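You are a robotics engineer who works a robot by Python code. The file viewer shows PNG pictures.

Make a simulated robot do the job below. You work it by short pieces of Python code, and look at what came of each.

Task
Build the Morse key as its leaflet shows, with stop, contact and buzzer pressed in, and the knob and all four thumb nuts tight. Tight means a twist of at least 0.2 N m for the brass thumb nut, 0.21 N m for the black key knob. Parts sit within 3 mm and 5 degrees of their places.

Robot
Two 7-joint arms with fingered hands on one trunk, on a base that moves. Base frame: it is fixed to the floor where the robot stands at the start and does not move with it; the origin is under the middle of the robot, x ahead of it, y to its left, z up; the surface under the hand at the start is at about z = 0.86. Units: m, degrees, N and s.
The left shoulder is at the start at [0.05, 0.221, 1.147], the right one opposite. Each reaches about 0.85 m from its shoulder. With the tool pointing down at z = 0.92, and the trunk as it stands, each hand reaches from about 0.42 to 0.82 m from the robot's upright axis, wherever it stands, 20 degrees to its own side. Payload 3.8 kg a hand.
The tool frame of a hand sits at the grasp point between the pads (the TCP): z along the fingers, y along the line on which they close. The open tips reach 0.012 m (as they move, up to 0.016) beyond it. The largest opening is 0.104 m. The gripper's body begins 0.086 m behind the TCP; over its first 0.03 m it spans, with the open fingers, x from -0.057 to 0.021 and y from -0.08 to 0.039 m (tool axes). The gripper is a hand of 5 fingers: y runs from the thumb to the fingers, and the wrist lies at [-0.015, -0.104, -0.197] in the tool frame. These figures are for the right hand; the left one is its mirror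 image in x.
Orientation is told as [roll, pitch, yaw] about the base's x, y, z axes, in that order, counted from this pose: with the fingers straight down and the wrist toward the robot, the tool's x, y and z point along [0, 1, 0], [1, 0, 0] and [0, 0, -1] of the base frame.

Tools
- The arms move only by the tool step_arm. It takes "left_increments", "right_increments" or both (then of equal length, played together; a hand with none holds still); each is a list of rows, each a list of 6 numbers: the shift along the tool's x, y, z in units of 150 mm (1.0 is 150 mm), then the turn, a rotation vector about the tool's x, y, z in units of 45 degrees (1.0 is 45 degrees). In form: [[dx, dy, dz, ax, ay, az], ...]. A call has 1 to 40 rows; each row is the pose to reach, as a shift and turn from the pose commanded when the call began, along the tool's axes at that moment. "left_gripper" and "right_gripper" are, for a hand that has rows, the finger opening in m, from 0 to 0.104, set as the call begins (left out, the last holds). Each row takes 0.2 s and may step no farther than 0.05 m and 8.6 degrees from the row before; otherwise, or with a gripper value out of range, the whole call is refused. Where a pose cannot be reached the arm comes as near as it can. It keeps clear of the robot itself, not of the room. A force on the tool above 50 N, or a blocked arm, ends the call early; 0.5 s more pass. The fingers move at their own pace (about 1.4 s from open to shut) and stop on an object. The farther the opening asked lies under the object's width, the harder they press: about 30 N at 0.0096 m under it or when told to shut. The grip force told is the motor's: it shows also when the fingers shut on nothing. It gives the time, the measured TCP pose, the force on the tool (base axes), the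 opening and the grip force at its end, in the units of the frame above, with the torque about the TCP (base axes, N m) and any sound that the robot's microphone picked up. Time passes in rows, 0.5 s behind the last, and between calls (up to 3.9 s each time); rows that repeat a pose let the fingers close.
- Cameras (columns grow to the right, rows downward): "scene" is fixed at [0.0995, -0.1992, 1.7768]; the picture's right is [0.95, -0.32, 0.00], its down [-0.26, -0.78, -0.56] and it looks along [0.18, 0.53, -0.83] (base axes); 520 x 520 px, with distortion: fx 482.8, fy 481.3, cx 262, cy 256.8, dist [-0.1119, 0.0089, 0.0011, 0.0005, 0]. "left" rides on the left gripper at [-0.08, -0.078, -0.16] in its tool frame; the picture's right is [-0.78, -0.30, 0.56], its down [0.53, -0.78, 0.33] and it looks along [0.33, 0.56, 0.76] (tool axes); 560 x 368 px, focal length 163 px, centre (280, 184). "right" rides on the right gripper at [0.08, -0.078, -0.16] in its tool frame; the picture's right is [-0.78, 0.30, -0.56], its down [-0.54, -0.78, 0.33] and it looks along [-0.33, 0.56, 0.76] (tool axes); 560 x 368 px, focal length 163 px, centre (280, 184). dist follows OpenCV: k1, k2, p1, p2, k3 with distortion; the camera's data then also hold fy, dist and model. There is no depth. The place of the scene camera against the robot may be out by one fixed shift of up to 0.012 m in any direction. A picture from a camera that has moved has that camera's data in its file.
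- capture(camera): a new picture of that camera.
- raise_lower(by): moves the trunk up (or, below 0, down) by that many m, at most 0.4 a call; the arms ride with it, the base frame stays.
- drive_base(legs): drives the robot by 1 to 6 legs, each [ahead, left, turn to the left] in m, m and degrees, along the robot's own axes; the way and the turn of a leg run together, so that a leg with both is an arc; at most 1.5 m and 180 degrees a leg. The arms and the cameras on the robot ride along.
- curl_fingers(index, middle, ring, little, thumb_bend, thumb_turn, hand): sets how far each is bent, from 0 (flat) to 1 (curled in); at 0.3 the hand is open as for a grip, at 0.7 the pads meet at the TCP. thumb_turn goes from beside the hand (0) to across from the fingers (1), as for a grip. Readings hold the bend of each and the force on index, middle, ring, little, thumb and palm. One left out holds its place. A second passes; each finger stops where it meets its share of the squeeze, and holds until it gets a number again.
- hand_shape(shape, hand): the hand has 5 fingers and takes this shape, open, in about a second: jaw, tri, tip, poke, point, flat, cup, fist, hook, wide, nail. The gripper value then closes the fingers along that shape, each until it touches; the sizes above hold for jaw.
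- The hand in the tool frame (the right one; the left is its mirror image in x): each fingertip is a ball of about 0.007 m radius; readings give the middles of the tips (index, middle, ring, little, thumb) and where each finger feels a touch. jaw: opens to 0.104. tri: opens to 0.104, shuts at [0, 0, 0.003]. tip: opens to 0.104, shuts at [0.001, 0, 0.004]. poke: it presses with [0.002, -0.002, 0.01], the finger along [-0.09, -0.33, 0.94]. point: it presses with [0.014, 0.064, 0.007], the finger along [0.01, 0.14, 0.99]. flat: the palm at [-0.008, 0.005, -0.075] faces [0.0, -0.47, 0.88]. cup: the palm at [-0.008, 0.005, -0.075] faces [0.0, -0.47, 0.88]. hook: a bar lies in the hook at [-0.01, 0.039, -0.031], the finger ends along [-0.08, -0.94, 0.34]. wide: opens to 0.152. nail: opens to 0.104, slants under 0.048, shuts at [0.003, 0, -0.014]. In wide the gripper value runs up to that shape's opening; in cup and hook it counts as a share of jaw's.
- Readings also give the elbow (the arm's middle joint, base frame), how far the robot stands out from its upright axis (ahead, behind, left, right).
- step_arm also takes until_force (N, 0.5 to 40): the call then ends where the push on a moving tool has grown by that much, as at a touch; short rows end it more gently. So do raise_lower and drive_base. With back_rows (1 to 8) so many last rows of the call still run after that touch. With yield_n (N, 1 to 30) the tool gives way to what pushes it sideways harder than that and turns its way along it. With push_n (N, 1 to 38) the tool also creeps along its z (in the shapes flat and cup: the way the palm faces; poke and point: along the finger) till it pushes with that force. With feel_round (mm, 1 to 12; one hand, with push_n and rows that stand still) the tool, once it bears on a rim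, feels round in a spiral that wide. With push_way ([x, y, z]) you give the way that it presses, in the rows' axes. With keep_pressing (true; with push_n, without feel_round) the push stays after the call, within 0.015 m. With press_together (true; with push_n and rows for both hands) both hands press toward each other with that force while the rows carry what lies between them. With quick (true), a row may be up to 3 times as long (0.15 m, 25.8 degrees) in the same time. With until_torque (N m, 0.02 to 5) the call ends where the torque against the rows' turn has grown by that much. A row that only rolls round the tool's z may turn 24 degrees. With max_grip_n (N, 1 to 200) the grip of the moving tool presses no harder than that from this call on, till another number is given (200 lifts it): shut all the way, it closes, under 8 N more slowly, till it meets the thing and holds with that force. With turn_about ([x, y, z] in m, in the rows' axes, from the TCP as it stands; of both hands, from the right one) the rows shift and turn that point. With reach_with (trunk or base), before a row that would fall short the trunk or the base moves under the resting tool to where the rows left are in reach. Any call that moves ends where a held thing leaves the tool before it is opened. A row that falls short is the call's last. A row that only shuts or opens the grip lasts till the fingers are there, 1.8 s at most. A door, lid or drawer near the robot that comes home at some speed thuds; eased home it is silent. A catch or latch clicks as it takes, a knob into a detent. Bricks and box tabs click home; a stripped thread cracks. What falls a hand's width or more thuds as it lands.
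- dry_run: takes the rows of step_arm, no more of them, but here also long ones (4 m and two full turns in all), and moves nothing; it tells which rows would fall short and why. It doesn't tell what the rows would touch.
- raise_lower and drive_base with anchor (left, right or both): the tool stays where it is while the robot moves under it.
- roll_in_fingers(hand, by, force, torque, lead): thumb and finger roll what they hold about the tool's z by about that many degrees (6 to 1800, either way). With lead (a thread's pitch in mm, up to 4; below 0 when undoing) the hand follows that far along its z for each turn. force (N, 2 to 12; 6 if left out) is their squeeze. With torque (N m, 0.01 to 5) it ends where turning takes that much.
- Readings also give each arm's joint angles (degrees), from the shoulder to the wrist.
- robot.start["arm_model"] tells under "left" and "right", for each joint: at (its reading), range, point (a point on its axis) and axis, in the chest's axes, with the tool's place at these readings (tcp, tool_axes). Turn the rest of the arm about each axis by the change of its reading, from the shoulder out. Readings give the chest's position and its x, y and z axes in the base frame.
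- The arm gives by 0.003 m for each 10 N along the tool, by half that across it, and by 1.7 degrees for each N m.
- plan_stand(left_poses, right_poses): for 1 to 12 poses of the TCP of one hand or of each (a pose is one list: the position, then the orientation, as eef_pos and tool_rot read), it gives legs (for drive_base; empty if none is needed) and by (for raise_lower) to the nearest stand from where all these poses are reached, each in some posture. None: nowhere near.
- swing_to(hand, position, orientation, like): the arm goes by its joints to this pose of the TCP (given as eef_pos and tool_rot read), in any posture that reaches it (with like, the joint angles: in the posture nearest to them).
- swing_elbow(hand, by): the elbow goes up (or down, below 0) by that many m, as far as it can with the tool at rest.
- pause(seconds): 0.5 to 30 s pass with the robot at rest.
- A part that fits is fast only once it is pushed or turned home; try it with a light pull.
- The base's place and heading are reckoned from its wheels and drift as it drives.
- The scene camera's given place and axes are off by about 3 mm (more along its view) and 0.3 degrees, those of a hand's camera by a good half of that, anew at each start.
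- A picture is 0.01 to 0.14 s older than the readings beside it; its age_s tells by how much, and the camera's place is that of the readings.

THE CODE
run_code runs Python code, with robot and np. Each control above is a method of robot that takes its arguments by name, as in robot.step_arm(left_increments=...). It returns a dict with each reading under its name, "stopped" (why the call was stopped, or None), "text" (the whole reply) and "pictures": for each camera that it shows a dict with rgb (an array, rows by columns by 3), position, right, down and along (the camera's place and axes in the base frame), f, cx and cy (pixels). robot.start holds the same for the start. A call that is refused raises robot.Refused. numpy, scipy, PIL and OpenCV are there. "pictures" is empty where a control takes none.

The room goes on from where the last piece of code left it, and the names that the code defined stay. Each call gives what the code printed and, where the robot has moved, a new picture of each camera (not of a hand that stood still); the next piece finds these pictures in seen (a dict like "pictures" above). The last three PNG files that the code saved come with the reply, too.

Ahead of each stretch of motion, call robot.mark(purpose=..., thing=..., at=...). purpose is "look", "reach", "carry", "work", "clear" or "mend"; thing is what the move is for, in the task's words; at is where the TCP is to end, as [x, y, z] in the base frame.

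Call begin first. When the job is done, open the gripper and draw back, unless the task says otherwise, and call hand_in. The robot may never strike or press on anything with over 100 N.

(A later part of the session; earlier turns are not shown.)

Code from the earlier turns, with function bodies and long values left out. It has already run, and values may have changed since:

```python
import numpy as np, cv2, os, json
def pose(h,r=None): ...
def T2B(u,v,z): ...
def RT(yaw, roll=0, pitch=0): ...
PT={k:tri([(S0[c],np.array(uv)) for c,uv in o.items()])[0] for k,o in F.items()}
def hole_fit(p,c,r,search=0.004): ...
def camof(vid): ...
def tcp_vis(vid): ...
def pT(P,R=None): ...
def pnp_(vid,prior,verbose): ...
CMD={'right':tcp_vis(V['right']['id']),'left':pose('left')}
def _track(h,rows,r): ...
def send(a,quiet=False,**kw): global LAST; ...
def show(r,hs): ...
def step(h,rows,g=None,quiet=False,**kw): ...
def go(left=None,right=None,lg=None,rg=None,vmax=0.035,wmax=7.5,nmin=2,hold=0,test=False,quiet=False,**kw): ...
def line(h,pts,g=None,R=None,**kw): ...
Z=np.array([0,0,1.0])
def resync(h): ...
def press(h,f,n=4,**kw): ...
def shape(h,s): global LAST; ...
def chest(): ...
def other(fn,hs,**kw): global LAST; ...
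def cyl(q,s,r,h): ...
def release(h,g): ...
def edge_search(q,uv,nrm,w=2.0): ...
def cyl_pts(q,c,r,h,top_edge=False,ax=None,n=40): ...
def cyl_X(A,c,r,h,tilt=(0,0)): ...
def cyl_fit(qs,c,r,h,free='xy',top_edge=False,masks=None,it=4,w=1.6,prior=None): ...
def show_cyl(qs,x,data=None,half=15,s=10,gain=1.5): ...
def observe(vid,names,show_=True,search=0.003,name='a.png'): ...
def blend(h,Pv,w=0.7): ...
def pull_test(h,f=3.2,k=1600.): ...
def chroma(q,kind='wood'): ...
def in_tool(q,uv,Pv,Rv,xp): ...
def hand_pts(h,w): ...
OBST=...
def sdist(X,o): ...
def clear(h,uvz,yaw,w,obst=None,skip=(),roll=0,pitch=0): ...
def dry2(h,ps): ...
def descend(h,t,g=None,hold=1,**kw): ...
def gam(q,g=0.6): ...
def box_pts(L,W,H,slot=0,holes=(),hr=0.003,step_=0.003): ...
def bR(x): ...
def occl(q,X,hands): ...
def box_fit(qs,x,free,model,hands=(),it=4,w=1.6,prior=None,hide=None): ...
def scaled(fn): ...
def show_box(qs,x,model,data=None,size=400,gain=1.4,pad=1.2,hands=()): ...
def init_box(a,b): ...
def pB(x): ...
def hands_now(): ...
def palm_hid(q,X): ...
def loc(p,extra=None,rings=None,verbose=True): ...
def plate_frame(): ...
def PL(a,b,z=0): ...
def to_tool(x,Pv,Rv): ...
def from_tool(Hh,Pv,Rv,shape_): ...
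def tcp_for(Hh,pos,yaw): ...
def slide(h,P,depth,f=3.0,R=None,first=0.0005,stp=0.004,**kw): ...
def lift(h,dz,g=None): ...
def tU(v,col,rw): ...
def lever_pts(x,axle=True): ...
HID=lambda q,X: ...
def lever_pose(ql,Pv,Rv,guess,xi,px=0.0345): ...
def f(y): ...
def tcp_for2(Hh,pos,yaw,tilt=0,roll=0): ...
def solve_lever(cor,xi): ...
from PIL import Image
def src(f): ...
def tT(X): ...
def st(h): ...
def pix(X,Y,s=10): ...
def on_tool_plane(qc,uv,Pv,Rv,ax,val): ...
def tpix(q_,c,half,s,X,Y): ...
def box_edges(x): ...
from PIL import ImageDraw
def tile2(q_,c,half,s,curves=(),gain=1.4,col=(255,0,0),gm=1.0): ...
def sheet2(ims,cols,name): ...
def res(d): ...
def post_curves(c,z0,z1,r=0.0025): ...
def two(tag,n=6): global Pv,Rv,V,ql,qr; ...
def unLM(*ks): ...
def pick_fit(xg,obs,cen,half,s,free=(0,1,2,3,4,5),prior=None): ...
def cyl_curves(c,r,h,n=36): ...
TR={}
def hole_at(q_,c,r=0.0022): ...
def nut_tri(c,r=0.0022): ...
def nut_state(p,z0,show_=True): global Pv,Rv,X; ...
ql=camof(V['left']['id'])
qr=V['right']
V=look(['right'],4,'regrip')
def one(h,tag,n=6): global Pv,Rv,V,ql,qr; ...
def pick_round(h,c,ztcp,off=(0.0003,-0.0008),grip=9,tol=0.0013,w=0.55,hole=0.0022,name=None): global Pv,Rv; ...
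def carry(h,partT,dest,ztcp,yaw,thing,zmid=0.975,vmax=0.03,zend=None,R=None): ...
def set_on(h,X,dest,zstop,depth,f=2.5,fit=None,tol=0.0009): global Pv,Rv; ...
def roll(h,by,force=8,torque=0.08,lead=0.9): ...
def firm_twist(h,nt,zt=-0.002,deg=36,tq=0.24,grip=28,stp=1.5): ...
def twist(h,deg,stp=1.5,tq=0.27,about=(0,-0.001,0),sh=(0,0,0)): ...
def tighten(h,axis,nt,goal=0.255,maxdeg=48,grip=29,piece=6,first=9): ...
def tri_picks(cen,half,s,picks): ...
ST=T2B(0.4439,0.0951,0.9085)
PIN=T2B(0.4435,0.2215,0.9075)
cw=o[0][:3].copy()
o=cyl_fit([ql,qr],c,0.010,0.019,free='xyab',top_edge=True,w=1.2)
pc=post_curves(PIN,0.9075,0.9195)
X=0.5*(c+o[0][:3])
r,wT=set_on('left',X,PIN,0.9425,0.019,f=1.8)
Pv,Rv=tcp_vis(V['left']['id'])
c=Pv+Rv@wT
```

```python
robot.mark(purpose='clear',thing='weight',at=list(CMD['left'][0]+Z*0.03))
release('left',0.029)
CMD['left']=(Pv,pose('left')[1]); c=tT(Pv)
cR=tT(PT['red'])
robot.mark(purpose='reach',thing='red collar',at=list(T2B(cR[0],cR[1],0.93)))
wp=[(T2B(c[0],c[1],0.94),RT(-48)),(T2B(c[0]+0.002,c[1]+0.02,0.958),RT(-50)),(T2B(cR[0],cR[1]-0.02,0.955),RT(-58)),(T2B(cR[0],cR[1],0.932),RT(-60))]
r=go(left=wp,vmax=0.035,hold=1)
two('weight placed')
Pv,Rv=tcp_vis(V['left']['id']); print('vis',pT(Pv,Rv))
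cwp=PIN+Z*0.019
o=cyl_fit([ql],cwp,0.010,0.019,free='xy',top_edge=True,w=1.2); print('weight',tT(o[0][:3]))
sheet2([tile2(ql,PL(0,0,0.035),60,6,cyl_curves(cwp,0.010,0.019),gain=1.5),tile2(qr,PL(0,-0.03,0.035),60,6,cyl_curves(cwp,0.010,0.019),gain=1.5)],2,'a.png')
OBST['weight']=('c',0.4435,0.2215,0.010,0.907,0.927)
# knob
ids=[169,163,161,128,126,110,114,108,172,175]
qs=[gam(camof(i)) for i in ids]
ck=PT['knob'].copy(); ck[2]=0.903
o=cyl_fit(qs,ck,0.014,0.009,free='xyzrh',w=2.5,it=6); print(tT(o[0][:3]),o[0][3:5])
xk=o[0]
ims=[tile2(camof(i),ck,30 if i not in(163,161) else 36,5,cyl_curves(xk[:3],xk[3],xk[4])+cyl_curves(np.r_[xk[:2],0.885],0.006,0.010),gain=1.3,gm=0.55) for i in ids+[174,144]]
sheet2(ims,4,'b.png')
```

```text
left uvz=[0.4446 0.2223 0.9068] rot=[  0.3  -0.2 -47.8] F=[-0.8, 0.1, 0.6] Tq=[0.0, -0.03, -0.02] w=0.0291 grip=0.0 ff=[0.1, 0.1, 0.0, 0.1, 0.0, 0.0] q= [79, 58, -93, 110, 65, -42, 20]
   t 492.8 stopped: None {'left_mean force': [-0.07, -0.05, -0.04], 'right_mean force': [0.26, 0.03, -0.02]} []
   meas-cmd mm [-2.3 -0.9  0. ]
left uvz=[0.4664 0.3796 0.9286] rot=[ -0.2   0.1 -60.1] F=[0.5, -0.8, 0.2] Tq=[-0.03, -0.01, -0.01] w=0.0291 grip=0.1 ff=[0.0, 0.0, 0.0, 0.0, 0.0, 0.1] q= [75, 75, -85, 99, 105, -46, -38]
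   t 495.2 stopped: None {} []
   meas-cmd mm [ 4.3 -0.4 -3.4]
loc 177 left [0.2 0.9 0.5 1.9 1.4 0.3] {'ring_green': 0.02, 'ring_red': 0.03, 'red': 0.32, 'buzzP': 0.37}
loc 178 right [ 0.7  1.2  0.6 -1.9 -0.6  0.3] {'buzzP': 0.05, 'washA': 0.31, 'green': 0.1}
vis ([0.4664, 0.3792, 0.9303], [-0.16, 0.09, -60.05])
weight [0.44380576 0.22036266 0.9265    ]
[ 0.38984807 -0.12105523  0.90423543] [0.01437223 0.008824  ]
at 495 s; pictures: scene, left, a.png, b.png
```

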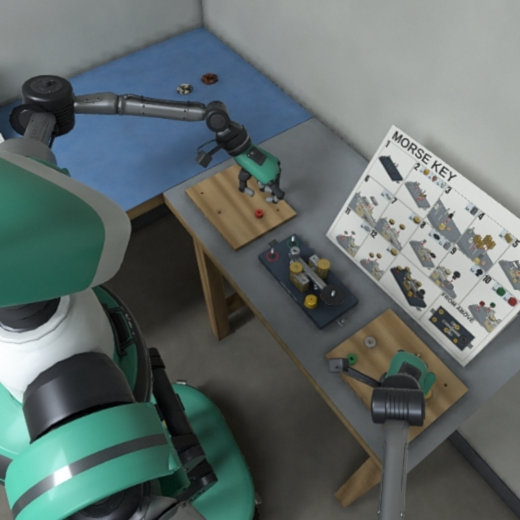

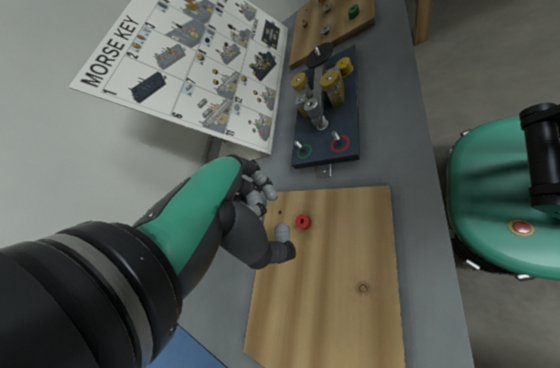

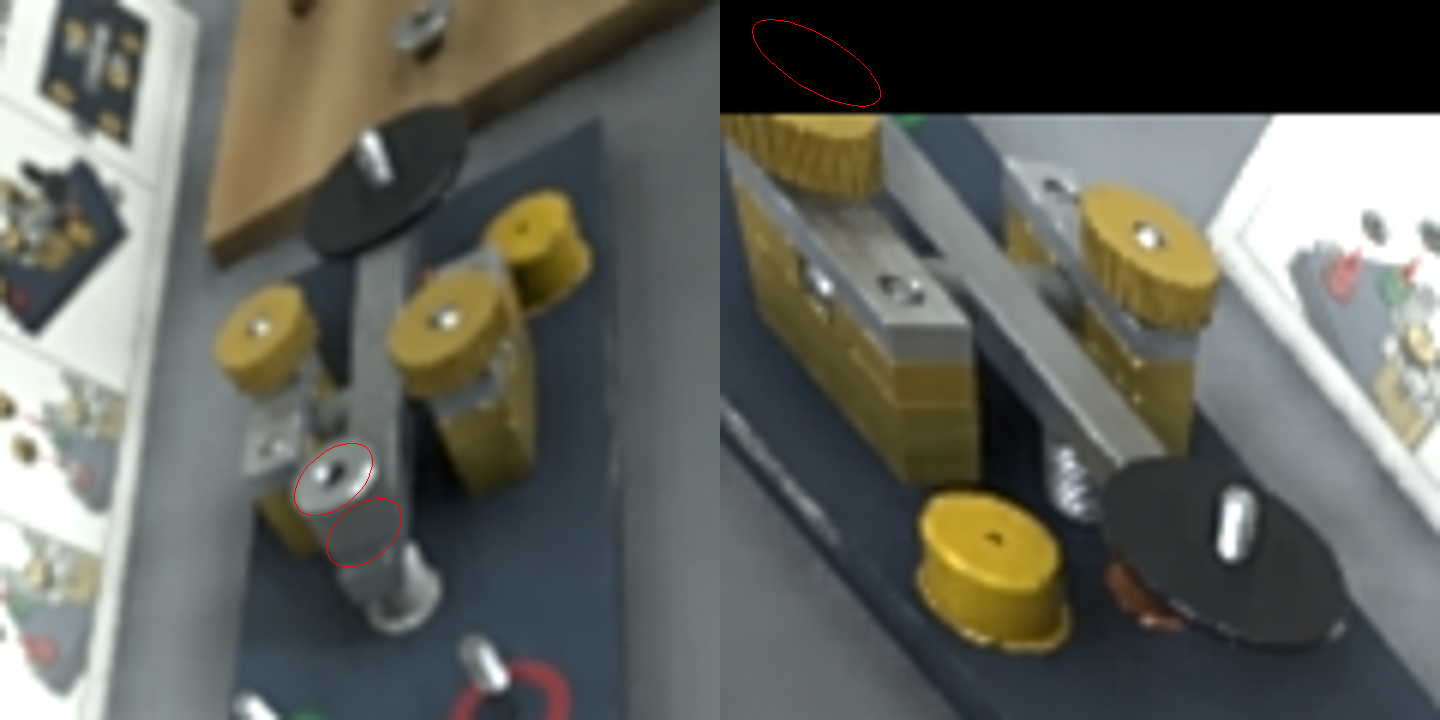

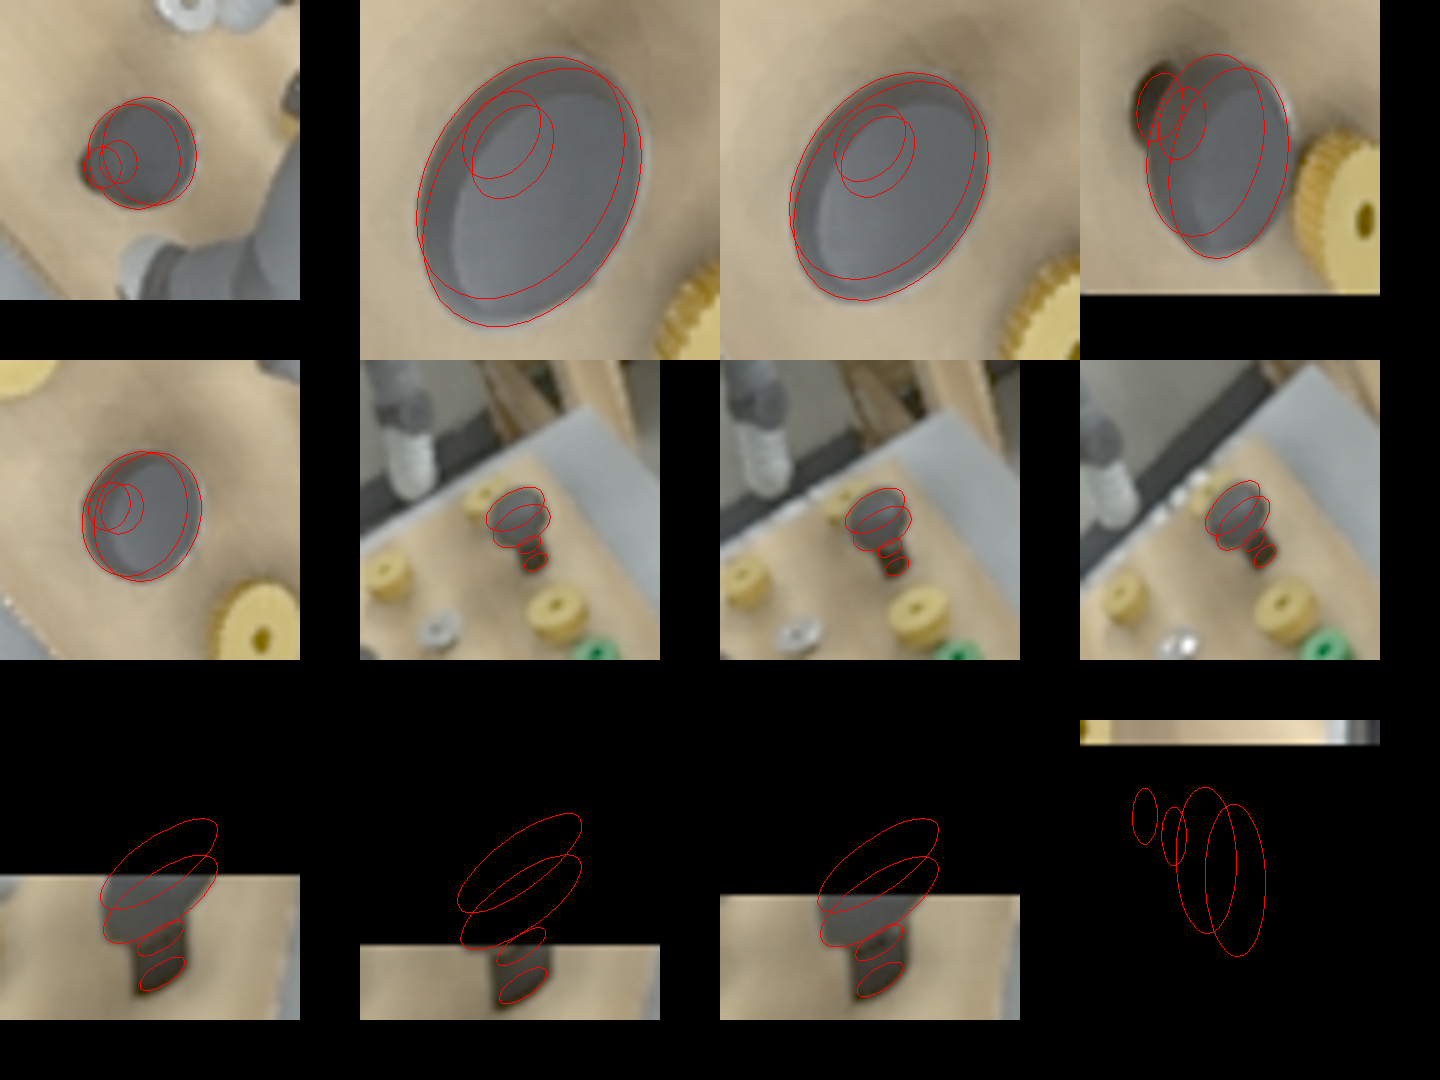

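```python
def pick_round(h,c,ztcp,off=(0.0003,-0.0008),grip=9,tol=0.0013,w=0.55,hole=0.0022,name=None,g=None,fit=None):
    global Pv,Rv
    blend(h,Pv,w)
    Rg=CMD[h][1]
    tgt=c-Rg@np.array([off[0],off[1],0]); tgt[2]=ztcp
    descend(h,tgt,g=g,hold=0)
    if name: unLM(name); TR.pop(name,None)
    q_=one(h,'at '+str(name),4)
    def seen(q_):
        if fit: return fit(q_)
        if hole:
            hf=hole_fit(q_,c,hole)
            if np.linalg.norm(hf[1]-c)<0.0025: return hf[1]
        return c
    cc=seen(q_)
    nt=Rv.T@(cc-Pv); print('in tool',np.round(nt,4))
    e=np.array([nt[0]-off[0],nt[1]-off[1],Pv[2]-ztcp])
    if abs(e[0])>tol or abs(e[1])>0.0025 or abs(e[2])>0.0015:
        CMD[h]=(Pv,CMD[h][1]); line(h,[Pv+Rv@(e*np.array([0.75,0.6,0.75]))])
    r=step(h,[[0]*6],g=0.0,max_grip_n=grip)
    print(st(h))
    q_=one(h,'gripped '+str(name),4)
    cc=seen(q_)
    nt=Rv.T@(cc-Pv); print('in tool',np.round(nt,4))
    return nt,cc
ck=xk[:3].copy(); RK,HK=xk[3],xk[4]
Pv,Rv=tcp_vis(V['right']['id']); print(pT(Pv,Rv))
CMD['right']=(CMD['right'][0],pose('right')[1])
robot.mark(purpose='reach',thing='knob',at=list(ck*np.array([1,1,0])+Z*0.903))
kfit=lambda q_: cyl_fit([gam(q_)],ck,RK,HK,free='xy',w=1.3)[0][:3]
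kT,cc=pick_round('right',ck,0.9028,off=(0.0003,-0.0005),grip=9,hole=None,name='knob',g=0.04,fit=kfit)
sheet2([tile2(qr,ck,32,10,cyl_curves(cc,RK,HK),gm=0.6,gain=1.3)],1,'a.png')
```

```text
([0.3914, -0.1197, 0.9315], [0.17, -0.08, 20.18])
right uvz=[ 0.3911 -0.1198  0.9013] rot=[ 0.2  0.  20.1] F=[0.4, -0.3, -0.7] Tq=[0.0, -0.01, 0.0] w=0.0401 grip=0.1 ff=[0.0, 0.0, 0.1, 0.0, 0.0, 0.0] q= [88, 68, -106, 113, -120, 38, -149]
   t 496.4 stopped: None {} []
   meas-cmd mm [ 0.7  1.4 -1.5]
loc 179 right [ 0.   0.4  1.4 -1.4  0.7  1.9] {'buzzP': 0.09, 'washA': 0.22, 'green': 0.15}
vis ([0.3908, -0.1199, 0.902], [0.24, -0.03, 20.2])
in tool [-0.0007 -0.0016 -0.0022]
right uvz=[ 0.3911 -0.12    0.9014] rot=[ 0.2  0.  20.1] F=[0.0, -0.7, 0.8] Tq=[0.05, 0.01, 0.03] w=0.0221 grip=8.8 ff=[8.5, 0.0, 0.0, 0.0, 8.8, 0.1] q= [88, 68, -106, 113, -120, 38, -149]
   t 497.9 stopped: None {'left_mean force': [0.09, 0.03, -0.22], 'right_mean force': [0.0, -0.07, 0.23], 'right_touch': [[0.0008, 0.0141, 0.0041], None, None, None, [-0.0006, -0.0154, 0.0031]]} []
   meas-cmd mm [ 0.7  1.2 -1.4]
{'right_wrist_force': [0.0, -0.7, 0.8], 'right_width': 0.0221, 'right_gripper_force': 8.8, 'right_finger forces': [8.5, 0.0, 0.0, 0.0, 8.8, 0.1], 'right_fingertips': [[0.0007, 0.0176, 0.0039], [-0.0079, -0.0028, -0.052], [-0.0238, -0.0074, -0.0604], [-0.0355, -0.008, -0.0672], [-0.0001, -0.0207, 0.003]], 'right_touch': [[0.0008, 0.0141, 0.0041], None, None, None, [-0.0006, -0.0154, 0.0031]]}
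loc 180 right [-0.   0.3  1.8 -1.6  0.6  2. ] {'buzzP': 0.07, 'washA': 0.42, 'green': 0.12}
vis ([0.391, -0.1201, 0.9019], [0.2, -0.03, 20.19])
in tool [-0.0003 -0.0008 -0.0023]
at 498 s; pictures: scene, right, a.png
```

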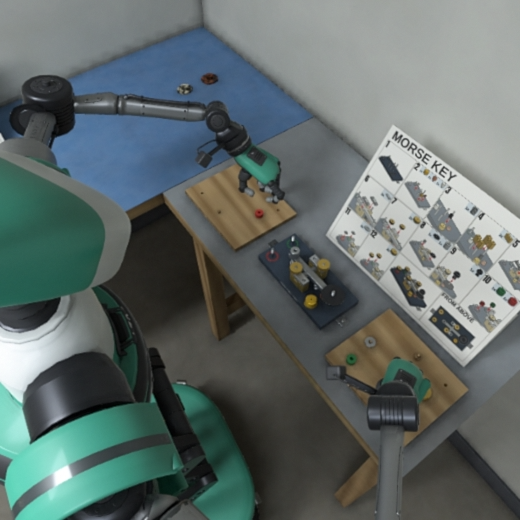

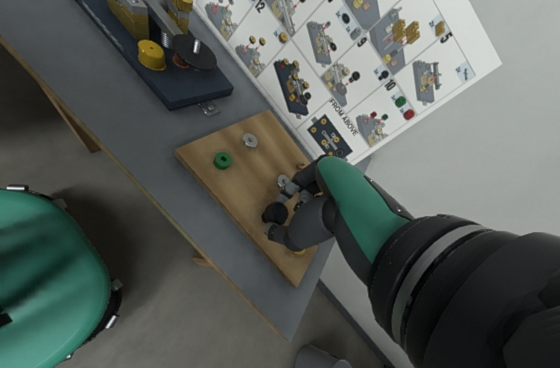

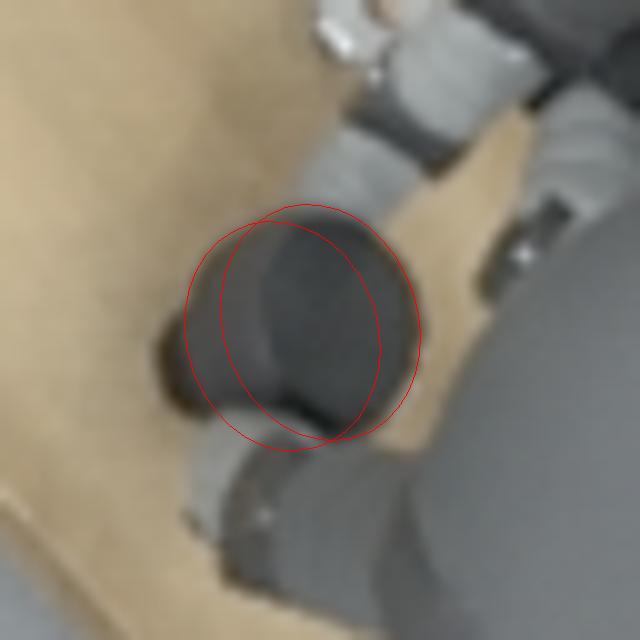

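```python
CMD['right']=(Pv,pose('right')[1])
r=carry('right',kT,ST,0.957,22,'knob',zmid=0.978,vmax=0.028,zend=0.943)
two('knob over stud',8)
Pv,Rv=tcp_vis(V['right']['id']); print('vis',pT(Pv,Rv))
c=Pv+Rv@kT
def knob_curves(c,ax=Z):
    return cyl_curves(c,RK,HK)+cyl_curves(c-Z*0.019,0.007,0.0102)
pc=post_curves(ST,0.9122,0.9245)
print(tT(c),tT(ST))
sheet2([tile2(q_,c-Z*0.018,30,10,knob_curves(c)+pc,gm=0.6,gain=1.3) for q_ in (qr,ql)]+[tile2(q_,c-Z*0.018,30,10,gm=0.6,gain=1.3) for q_ in (qr,ql)],2,'a.png')
```

```text
right uvz=[0.4462 0.0968 0.9571] rot=[ 0.1 -0.3 21.8] F=[-0.4, -0.6, 0.0] Tq=[-0.03, -0.02, 0.01] w=0.0231 grip=9.1 ff=[8.4, 0.0, 0.0, 0.0, 8.5, 0.0] q= [91, 32, -100, 104, -125, 54, -125]
   t 500.9 stopped: None {'right_touch': [[0.0012, 0.0145, 0.0037], None, None, None, [0.0006, -0.0162, 0.0026]]} []
   meas-cmd mm [1.7 1.2 0.1]
{'right_wrist_force': [-0.4, -0.6, 0.0], 'right_width': 0.0231, 'right_gripper_force': 9.1, 'right_finger forces': [8.4, 0.0, 0.0, 0.0, 8.5, 0.0], 'right_fingertips': [[0.0007, 0.0176, 0.0039], [-0.0079, -0.0011, -0.0582], [-0.0245, -0.0047, -0.0651], [-0.0371, -0.0046, -0.071], [-0.0001, -0.0207, 0.003]], 'right_touch': [[0.0012, 0.0145, 0.0037], None, None, None, [0.0006, -0.0162, 0.0026]]}
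loc 181 left [0.4 0.9 0.2 2.2 1.  1.1] {'ring_green': 0.1, 'ring_red': 0.04, 'red': 0.13, 'buzzP': 0.21}
loc 182 right [0.5 0.1 1.2 0.7 0.6 0.5] {'ring_green': 0.06, 'ring_red': 0.12, 'red': 0.43, 'buzzP': 0.04, 'nutC': 0.26, 'washA': 0.08, 'washB': 0.26, 'green': 0.42}
vis ([0.445, 0.0971, 0.9572], [0.1, -0.25, 21.99])
[0.44437569 0.09648477 0.95948241] [0.4439 0.0951 0.9085]
at 501 s; pictures: scene, right, a.png
```

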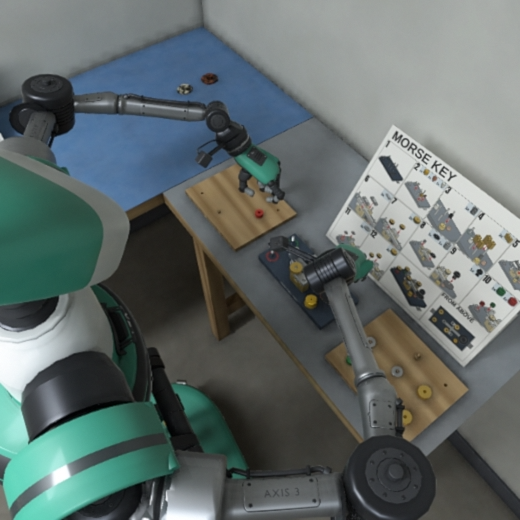

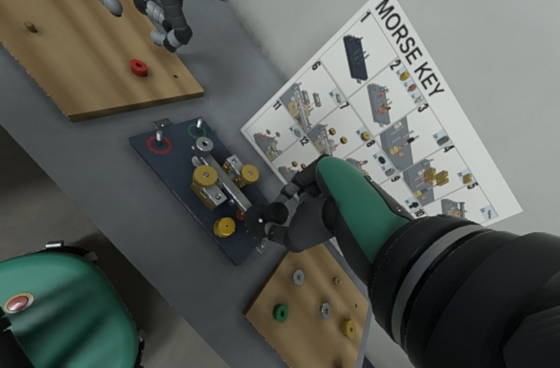

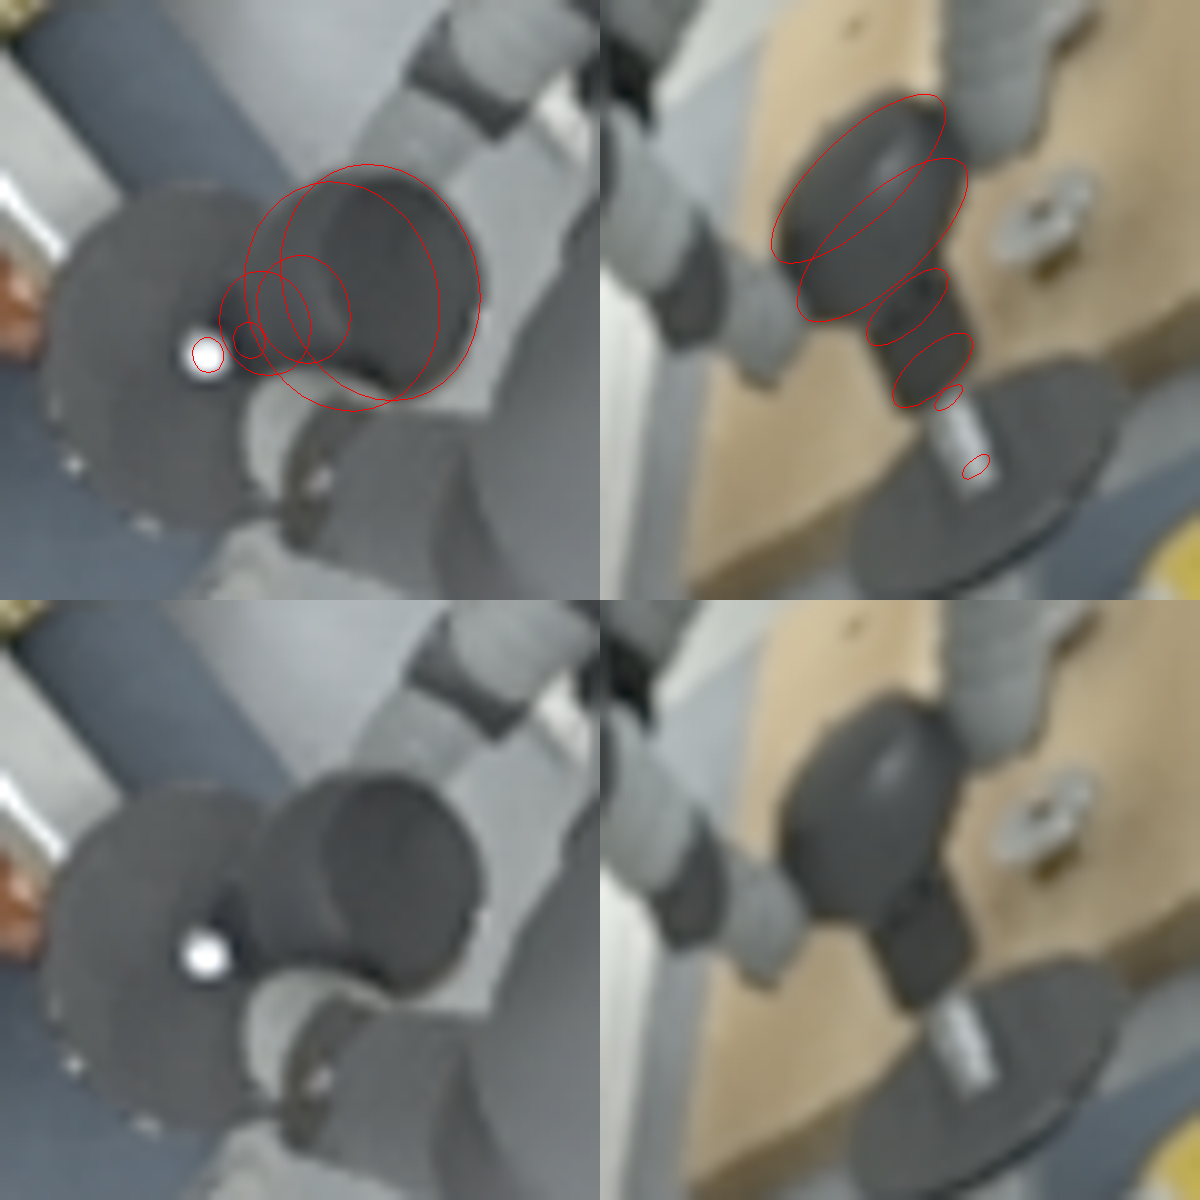

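```python
def rawtile(q_,x0,y0,w_,s,gm=0.5,gain=1.5):
    a_=np.clip(255*(np.clip(q_['rgb'],0,255)/255.)**gm*gain,0,255).astype(np.uint8)
    im=Image.fromarray(a_).crop((x0,y0,x0+w_,y0+w_)).resize((w_*s,w_*s),Image.BICUBIC); d=ImageDraw.Draw(im)
    for k in range(0,w_,4): d.line([(k*s,0),(k*s,8)],fill=(255,0,0)); d.line([(0,k*s),(8,k*s)],fill=(255,0,0))
    return im
sheet2([rawtile(camof(i),252,194,40,15,gain=g_) for i,g_ in ((180,1.6),(182,2.4))],2,'a.png')
o=cyl_fit([gam(ql)],c-Z*0.019,0.0075,0.0102,free='xy',w=1.2); print(tT(o[0][:3]))
```

```text
[0.44389207 0.09746589 0.94048241]
at 501 s; pictures: a.png
```

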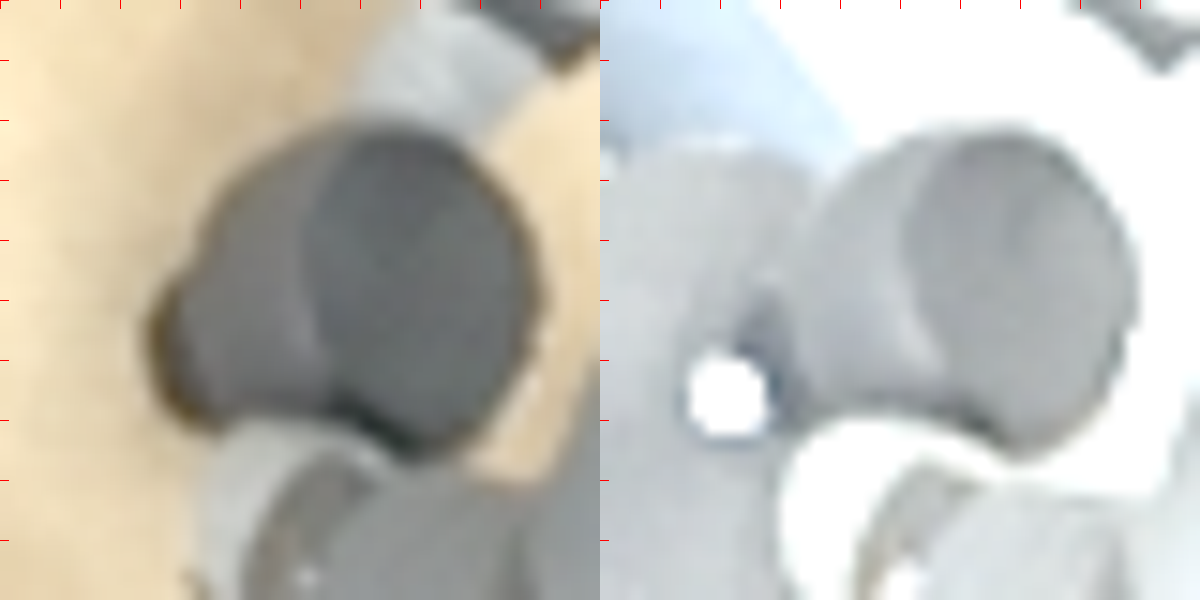

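```python
X=c.copy(); X[:2]=T2B(0.4443,0.0967,0)[:2]
r,kT=set_on('right',X,ST,X[2]-0.002,0.019,f=2.0)
two('knob on stud',8)
Pv,Rv=tcp_vis(V['right']['id']); print('vis',pT(Pv,Rv))
c=Pv+Rv@kT; print(tT(c),'bottom',c[2]-0.0292)
dc=cyl_curves(ST*np.array([1,1,0])+Z*0.9122,0.024,0.0035)
sheet2([tile2(q_,c-Z*0.018,30,10,knob_curves(c)+pc+dc,gm=0.6,gain=1.3) for q_ in (qr,ql)]+[tile2(q_,c-Z*0.018,30,10,gm=0.6,gain=1.3) for q_ in (qr,ql)],2,'a.png')
```

```text
right uvz=[0.4435 0.0948 0.9445] rot=[ 0.2 -0.4 22.1] F=[0.5, 2.4, -0.7] Tq=[0.04, -0.09, 0.02] w=0.0229 grip=8.8 ff=[9.1, 0.0, 0.0, 0.1, 8.0, 0.1] q= [90, 32, -100, 103, -127, 53, -125]
   t 503.0 stopped: stopped in row 8 (right hand): the force on the tool changed by as much as was asked; the commanded pose now lies on the row's line, as far along as the tool got {'right_touch': [[0.0016, 0.0148, 0.0052], None, None, None, [-0.0002, -0.015, 0.0034]]} []
   meas-cmd mm [-1.1 -0.9  0. ]
{'right_wrist_force': [0.5, 2.4, -0.7], 'right_width': 0.0229, 'right_gripper_force': 8.8, 'right_finger forces': [9.1, 0.0, 0.0, 0.1, 8.0, 0.1], 'right_fingertips': [[0.0013, 0.0178, 0.0053], [-0.0079, -0.0011, -0.0582], [-0.0245, -0.0047, -0.0651], [-0.0371, -0.0046, -0.071], [0.0017, -0.021, 0.0034]], 'right_touch': [[0.0016, 0.0148, 0.0052], None, None, None, [-0.0002, -0.015, 0.0034]]}
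loc 183 left [0.4 0.8 0.1 2.1 0.9 1.1] {'ring_green': 0.12, 'ring_red': 0.05, 'red': 0.18, 'buzzP': 0.21}
loc 184 right [ 0.8  0.3  0.2  0.5 -2.2  0.2] {'ring_green': 0.07, 'ring_red': 0.02, 'red': 0.22, 'buzzP': 0.09, 'nutC': 0.06, 'washA': 0.04, 'washB': 0.28, 'green': 0.37}
vis ([0.4434, 0.0954, 0.9437], [0.14, -0.5, 22.07])
[0.44268877 0.09502955 0.94604817] bottom 0.9168481698377137
at 503 s; pictures: scene, right, a.png
```

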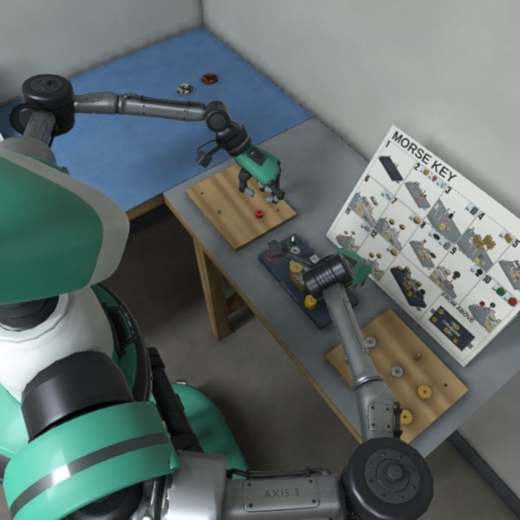

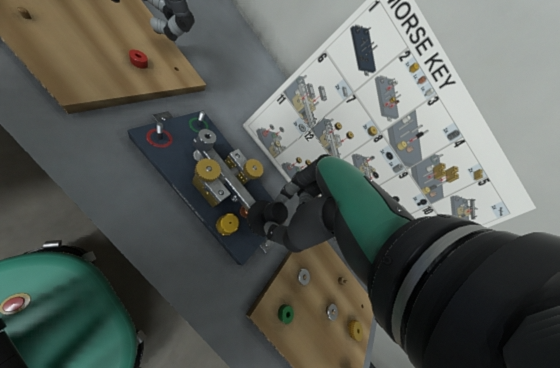

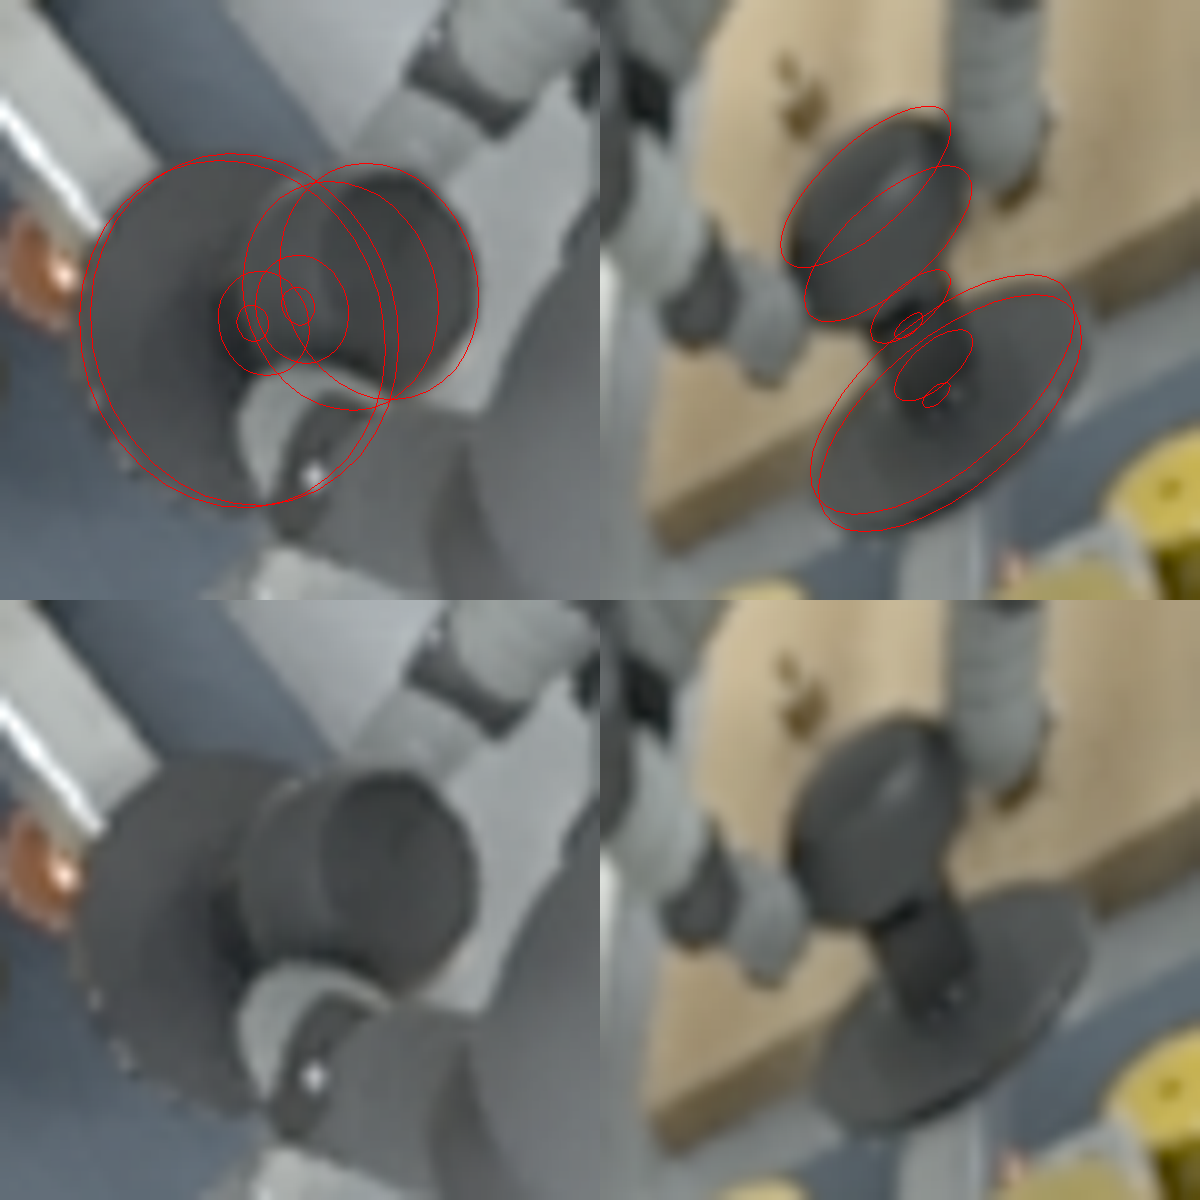

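```python
robot.mark(purpose='work',thing='knob',at=list(Pv-Z*0.004))
CMD['right']=pose('right')
s_=pose('right')[1].T@np.array([0.0002,0.0007,0])/0.15
r=other(robot.step_arm,['right'],right_increments=[list(s_)+[0,0,0]]*2,push_n=1.5)
r=roll('right',720,force=8,torque=0.08,lead=1.3)
def knob_state(z0):
    global Pv,Rv,X
    two('knob',8)
    Pv,Rv=tcp_vis(V['right']['id']); print('vis',pT(Pv,Rv))
    c=ST.copy(); c[2]=z0
    o=cyl_fit([gam(qr),gam(ql)],c,RK,HK,free='xyz',w=1.6); X=o[0][:3]; print('knob top',np.round(tT(X),4),'bottom',round(X[2]-0.0292,4),'in tool',np.round(Rv.T@(X-Pv),4))
    cen=ST*np.array([1,1,0])+Z*0.926
    sheet2([tile2(q_,cen,30,10,knob_curves(X)+dc,gm=0.6,gain=1.3) for q_ in (qr,ql)]+[tile2(q_,cen,30,10,gm=0.5,gain=1.5) for q_ in (qr,ql)],2,'a.png')
knob_state(0.943)
```

```text
right uvz=[0.4447 0.0955 0.9423] rot=[ 0.2 -0.4 22.1] F=[-0.4, 0.7, 2.6] Tq=[0.02, -0.04, 0.02] w=0.0229 grip=9.0 ff=[8.6, 0.0, 0.1, 0.0, 9.0, 0.1] q= [89, 32, -100, 103, -127, 53, -125]
   t 503.7 stopped: None {'right_touch': [[0.0009, 0.0143, 0.0035], None, None, None, [0.0005, -0.0154, 0.0029]]} []
   elbow right [0.1842, -0.2348, 1.2087] meas-cmd [ 1.2  0.7 -2.2]
right uvz=[0.4449 0.0941 0.9408] rot=[-0.2  0.1 22. ] F=[0.1, 0.2, -0.4] Tq=[0.04, 0.01, -0.03] w=0.0271 grip=0.1 ff=[0.0, 0.0, 0.0, 0.0, 0.0, 0.1] q= [89, 32, -101, 103, -127, 53, -125]
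   t 539.7 stopped: None {'fingers rolled': 725.0, 'strokes': 18} []
   elbow right [0.1841, -0.2316, 1.2097] meas-cmd [ 1.3 -0.7 -3.7]
{'stopped': None, 't': 539.7, 'fingers rolled': 725.0, 'strokes': 18}
['fingers rolled: 725.0', 'strokes: 18']
loc 185 left [0.5 0.8 0.4 2.2 1.  1.1] {'ring_green': 0.07, 'ring_red': 0.03, 'red': 0.35, 'buzzP': 0.31}
loc 186 right [-0.   0.1  0.7  0.1 -1.6  1.1] {'ring_green': 0.05, 'ring_red': 0.07, 'red': 0.27, 'buzzP': 0.12, 'nutC': 0.14, 'washA': 0.09, 'washB': 0.11, 'green': 0.6}
vis ([0.4444, 0.0952, 0.9399], [-0.21, 0.0, 22.02])
knob top [0.4421 0.0959 0.9429] bottom 0.9137 in tool [ 0.0015 -0.0019 -0.003 ]
at 540 s; pictures: scene, right, a.png
```

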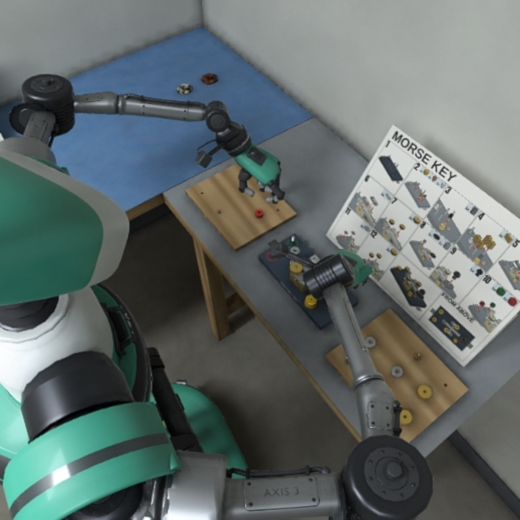

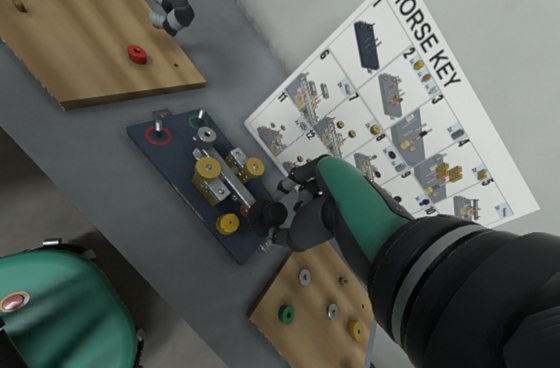

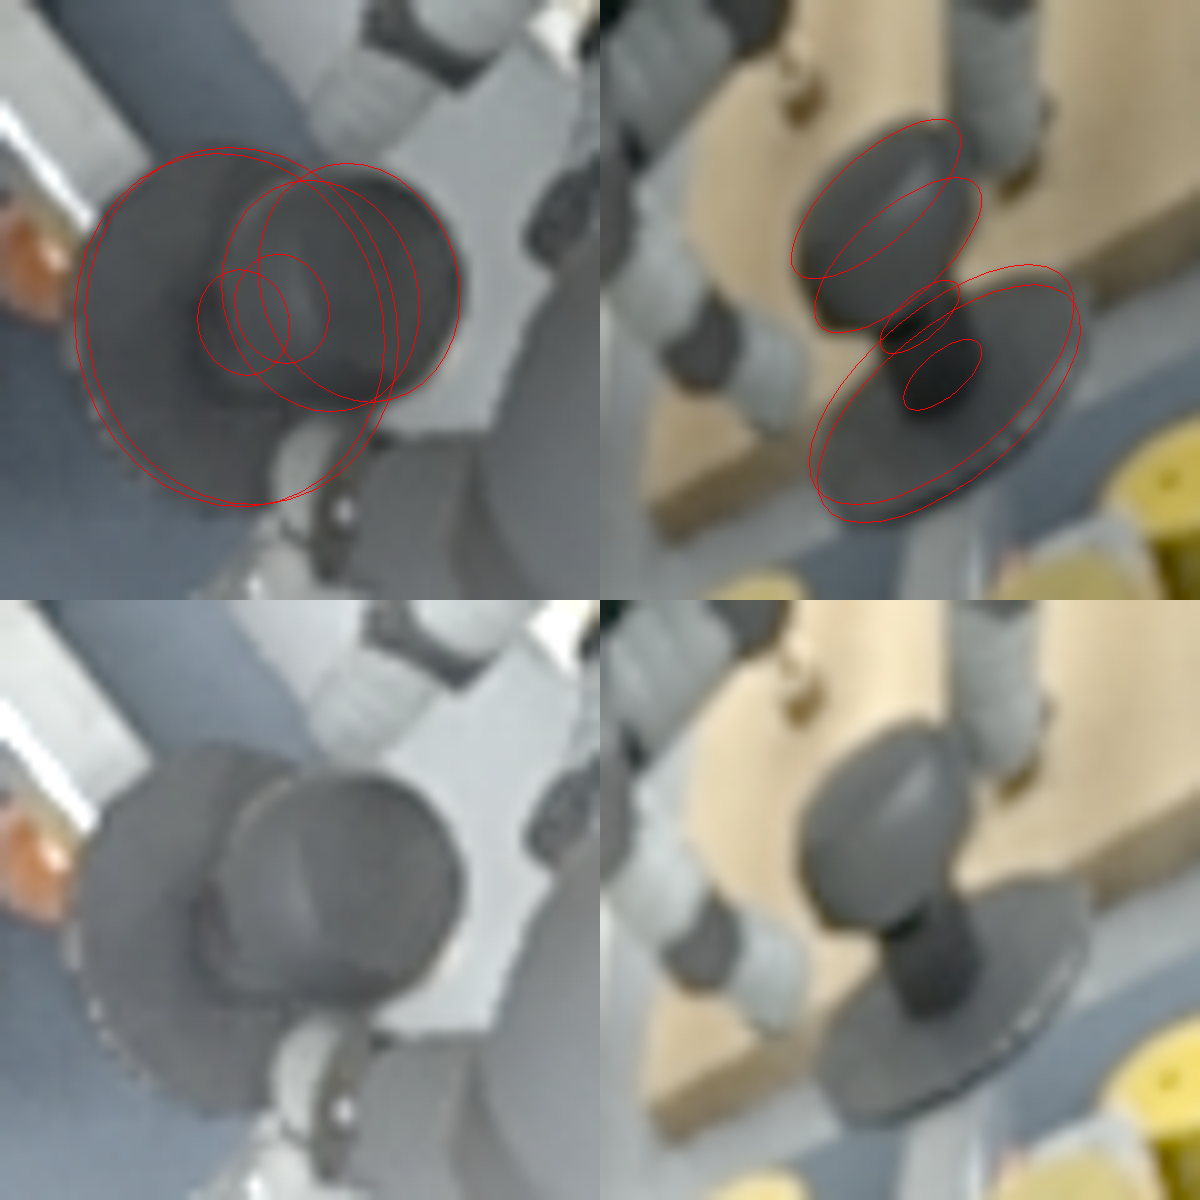

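```python
r=roll('right',540,force=8,torque=0.07,lead=1.2)
knob_state(0.941)
```

```text
right uvz=[0.4442 0.0953 0.9381] rot=[-0.1  0.  22.1] F=[0.9, 0.6, 0.2] Tq=[0.01, -0.01, -0.03] w=0.0318 grip=0.1 ff=[0.1, 0.0, 0.0, 0.0, 0.0, 0.0] q= [89, 32, -101, 102, -127, 53, -125]
   t 562.5 stopped: the twist at the wrist rose to the torque asked for {'left_mean force': [-0.08, -0.11, 0.12], 'right_mean force': [-0.48, -0.87, -0.12], 'fingers rolled': 379.0, 'strokes': 10} []
   elbow right [0.1853, -0.2353, 1.2075] meas-cmd [-0.7  1.2 -2.7]
{'stopped': 'the twist at the wrist rose to the torque asked for', 't': 562.5, 'fingers rolled': 379.0, 'strokes': 10}
['fingers rolled: 379.0', 'strokes: 10', 'stopped: the twist at the wrist rose to the torque asked for']
loc 187 left [0.4 0.9 0.2 2.2 0.9 1. ] {'ring_green': 0.06, 'ring_red': 0.01, 'red': 0.15, 'buzzP': 0.23}
loc 188 right [-0.   0.4  1.  -0.  -0.2 -0.2] {'ring_green': 0.11, 'ring_red': 0.06, 'buzzP': 0.05, 'nutC': 0.11, 'washA': 0.1, 'washB': 0.21, 'green': 0.05}
vis ([0.4447, 0.0952, 0.9382], [-0.09, -0.06, 22.16])
knob top [0.4429 0.0964 0.9419] bottom 0.9127 in tool [ 0.0018 -0.0012 -0.0037]
at 563 s; pictures: scene, right, a.png
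```

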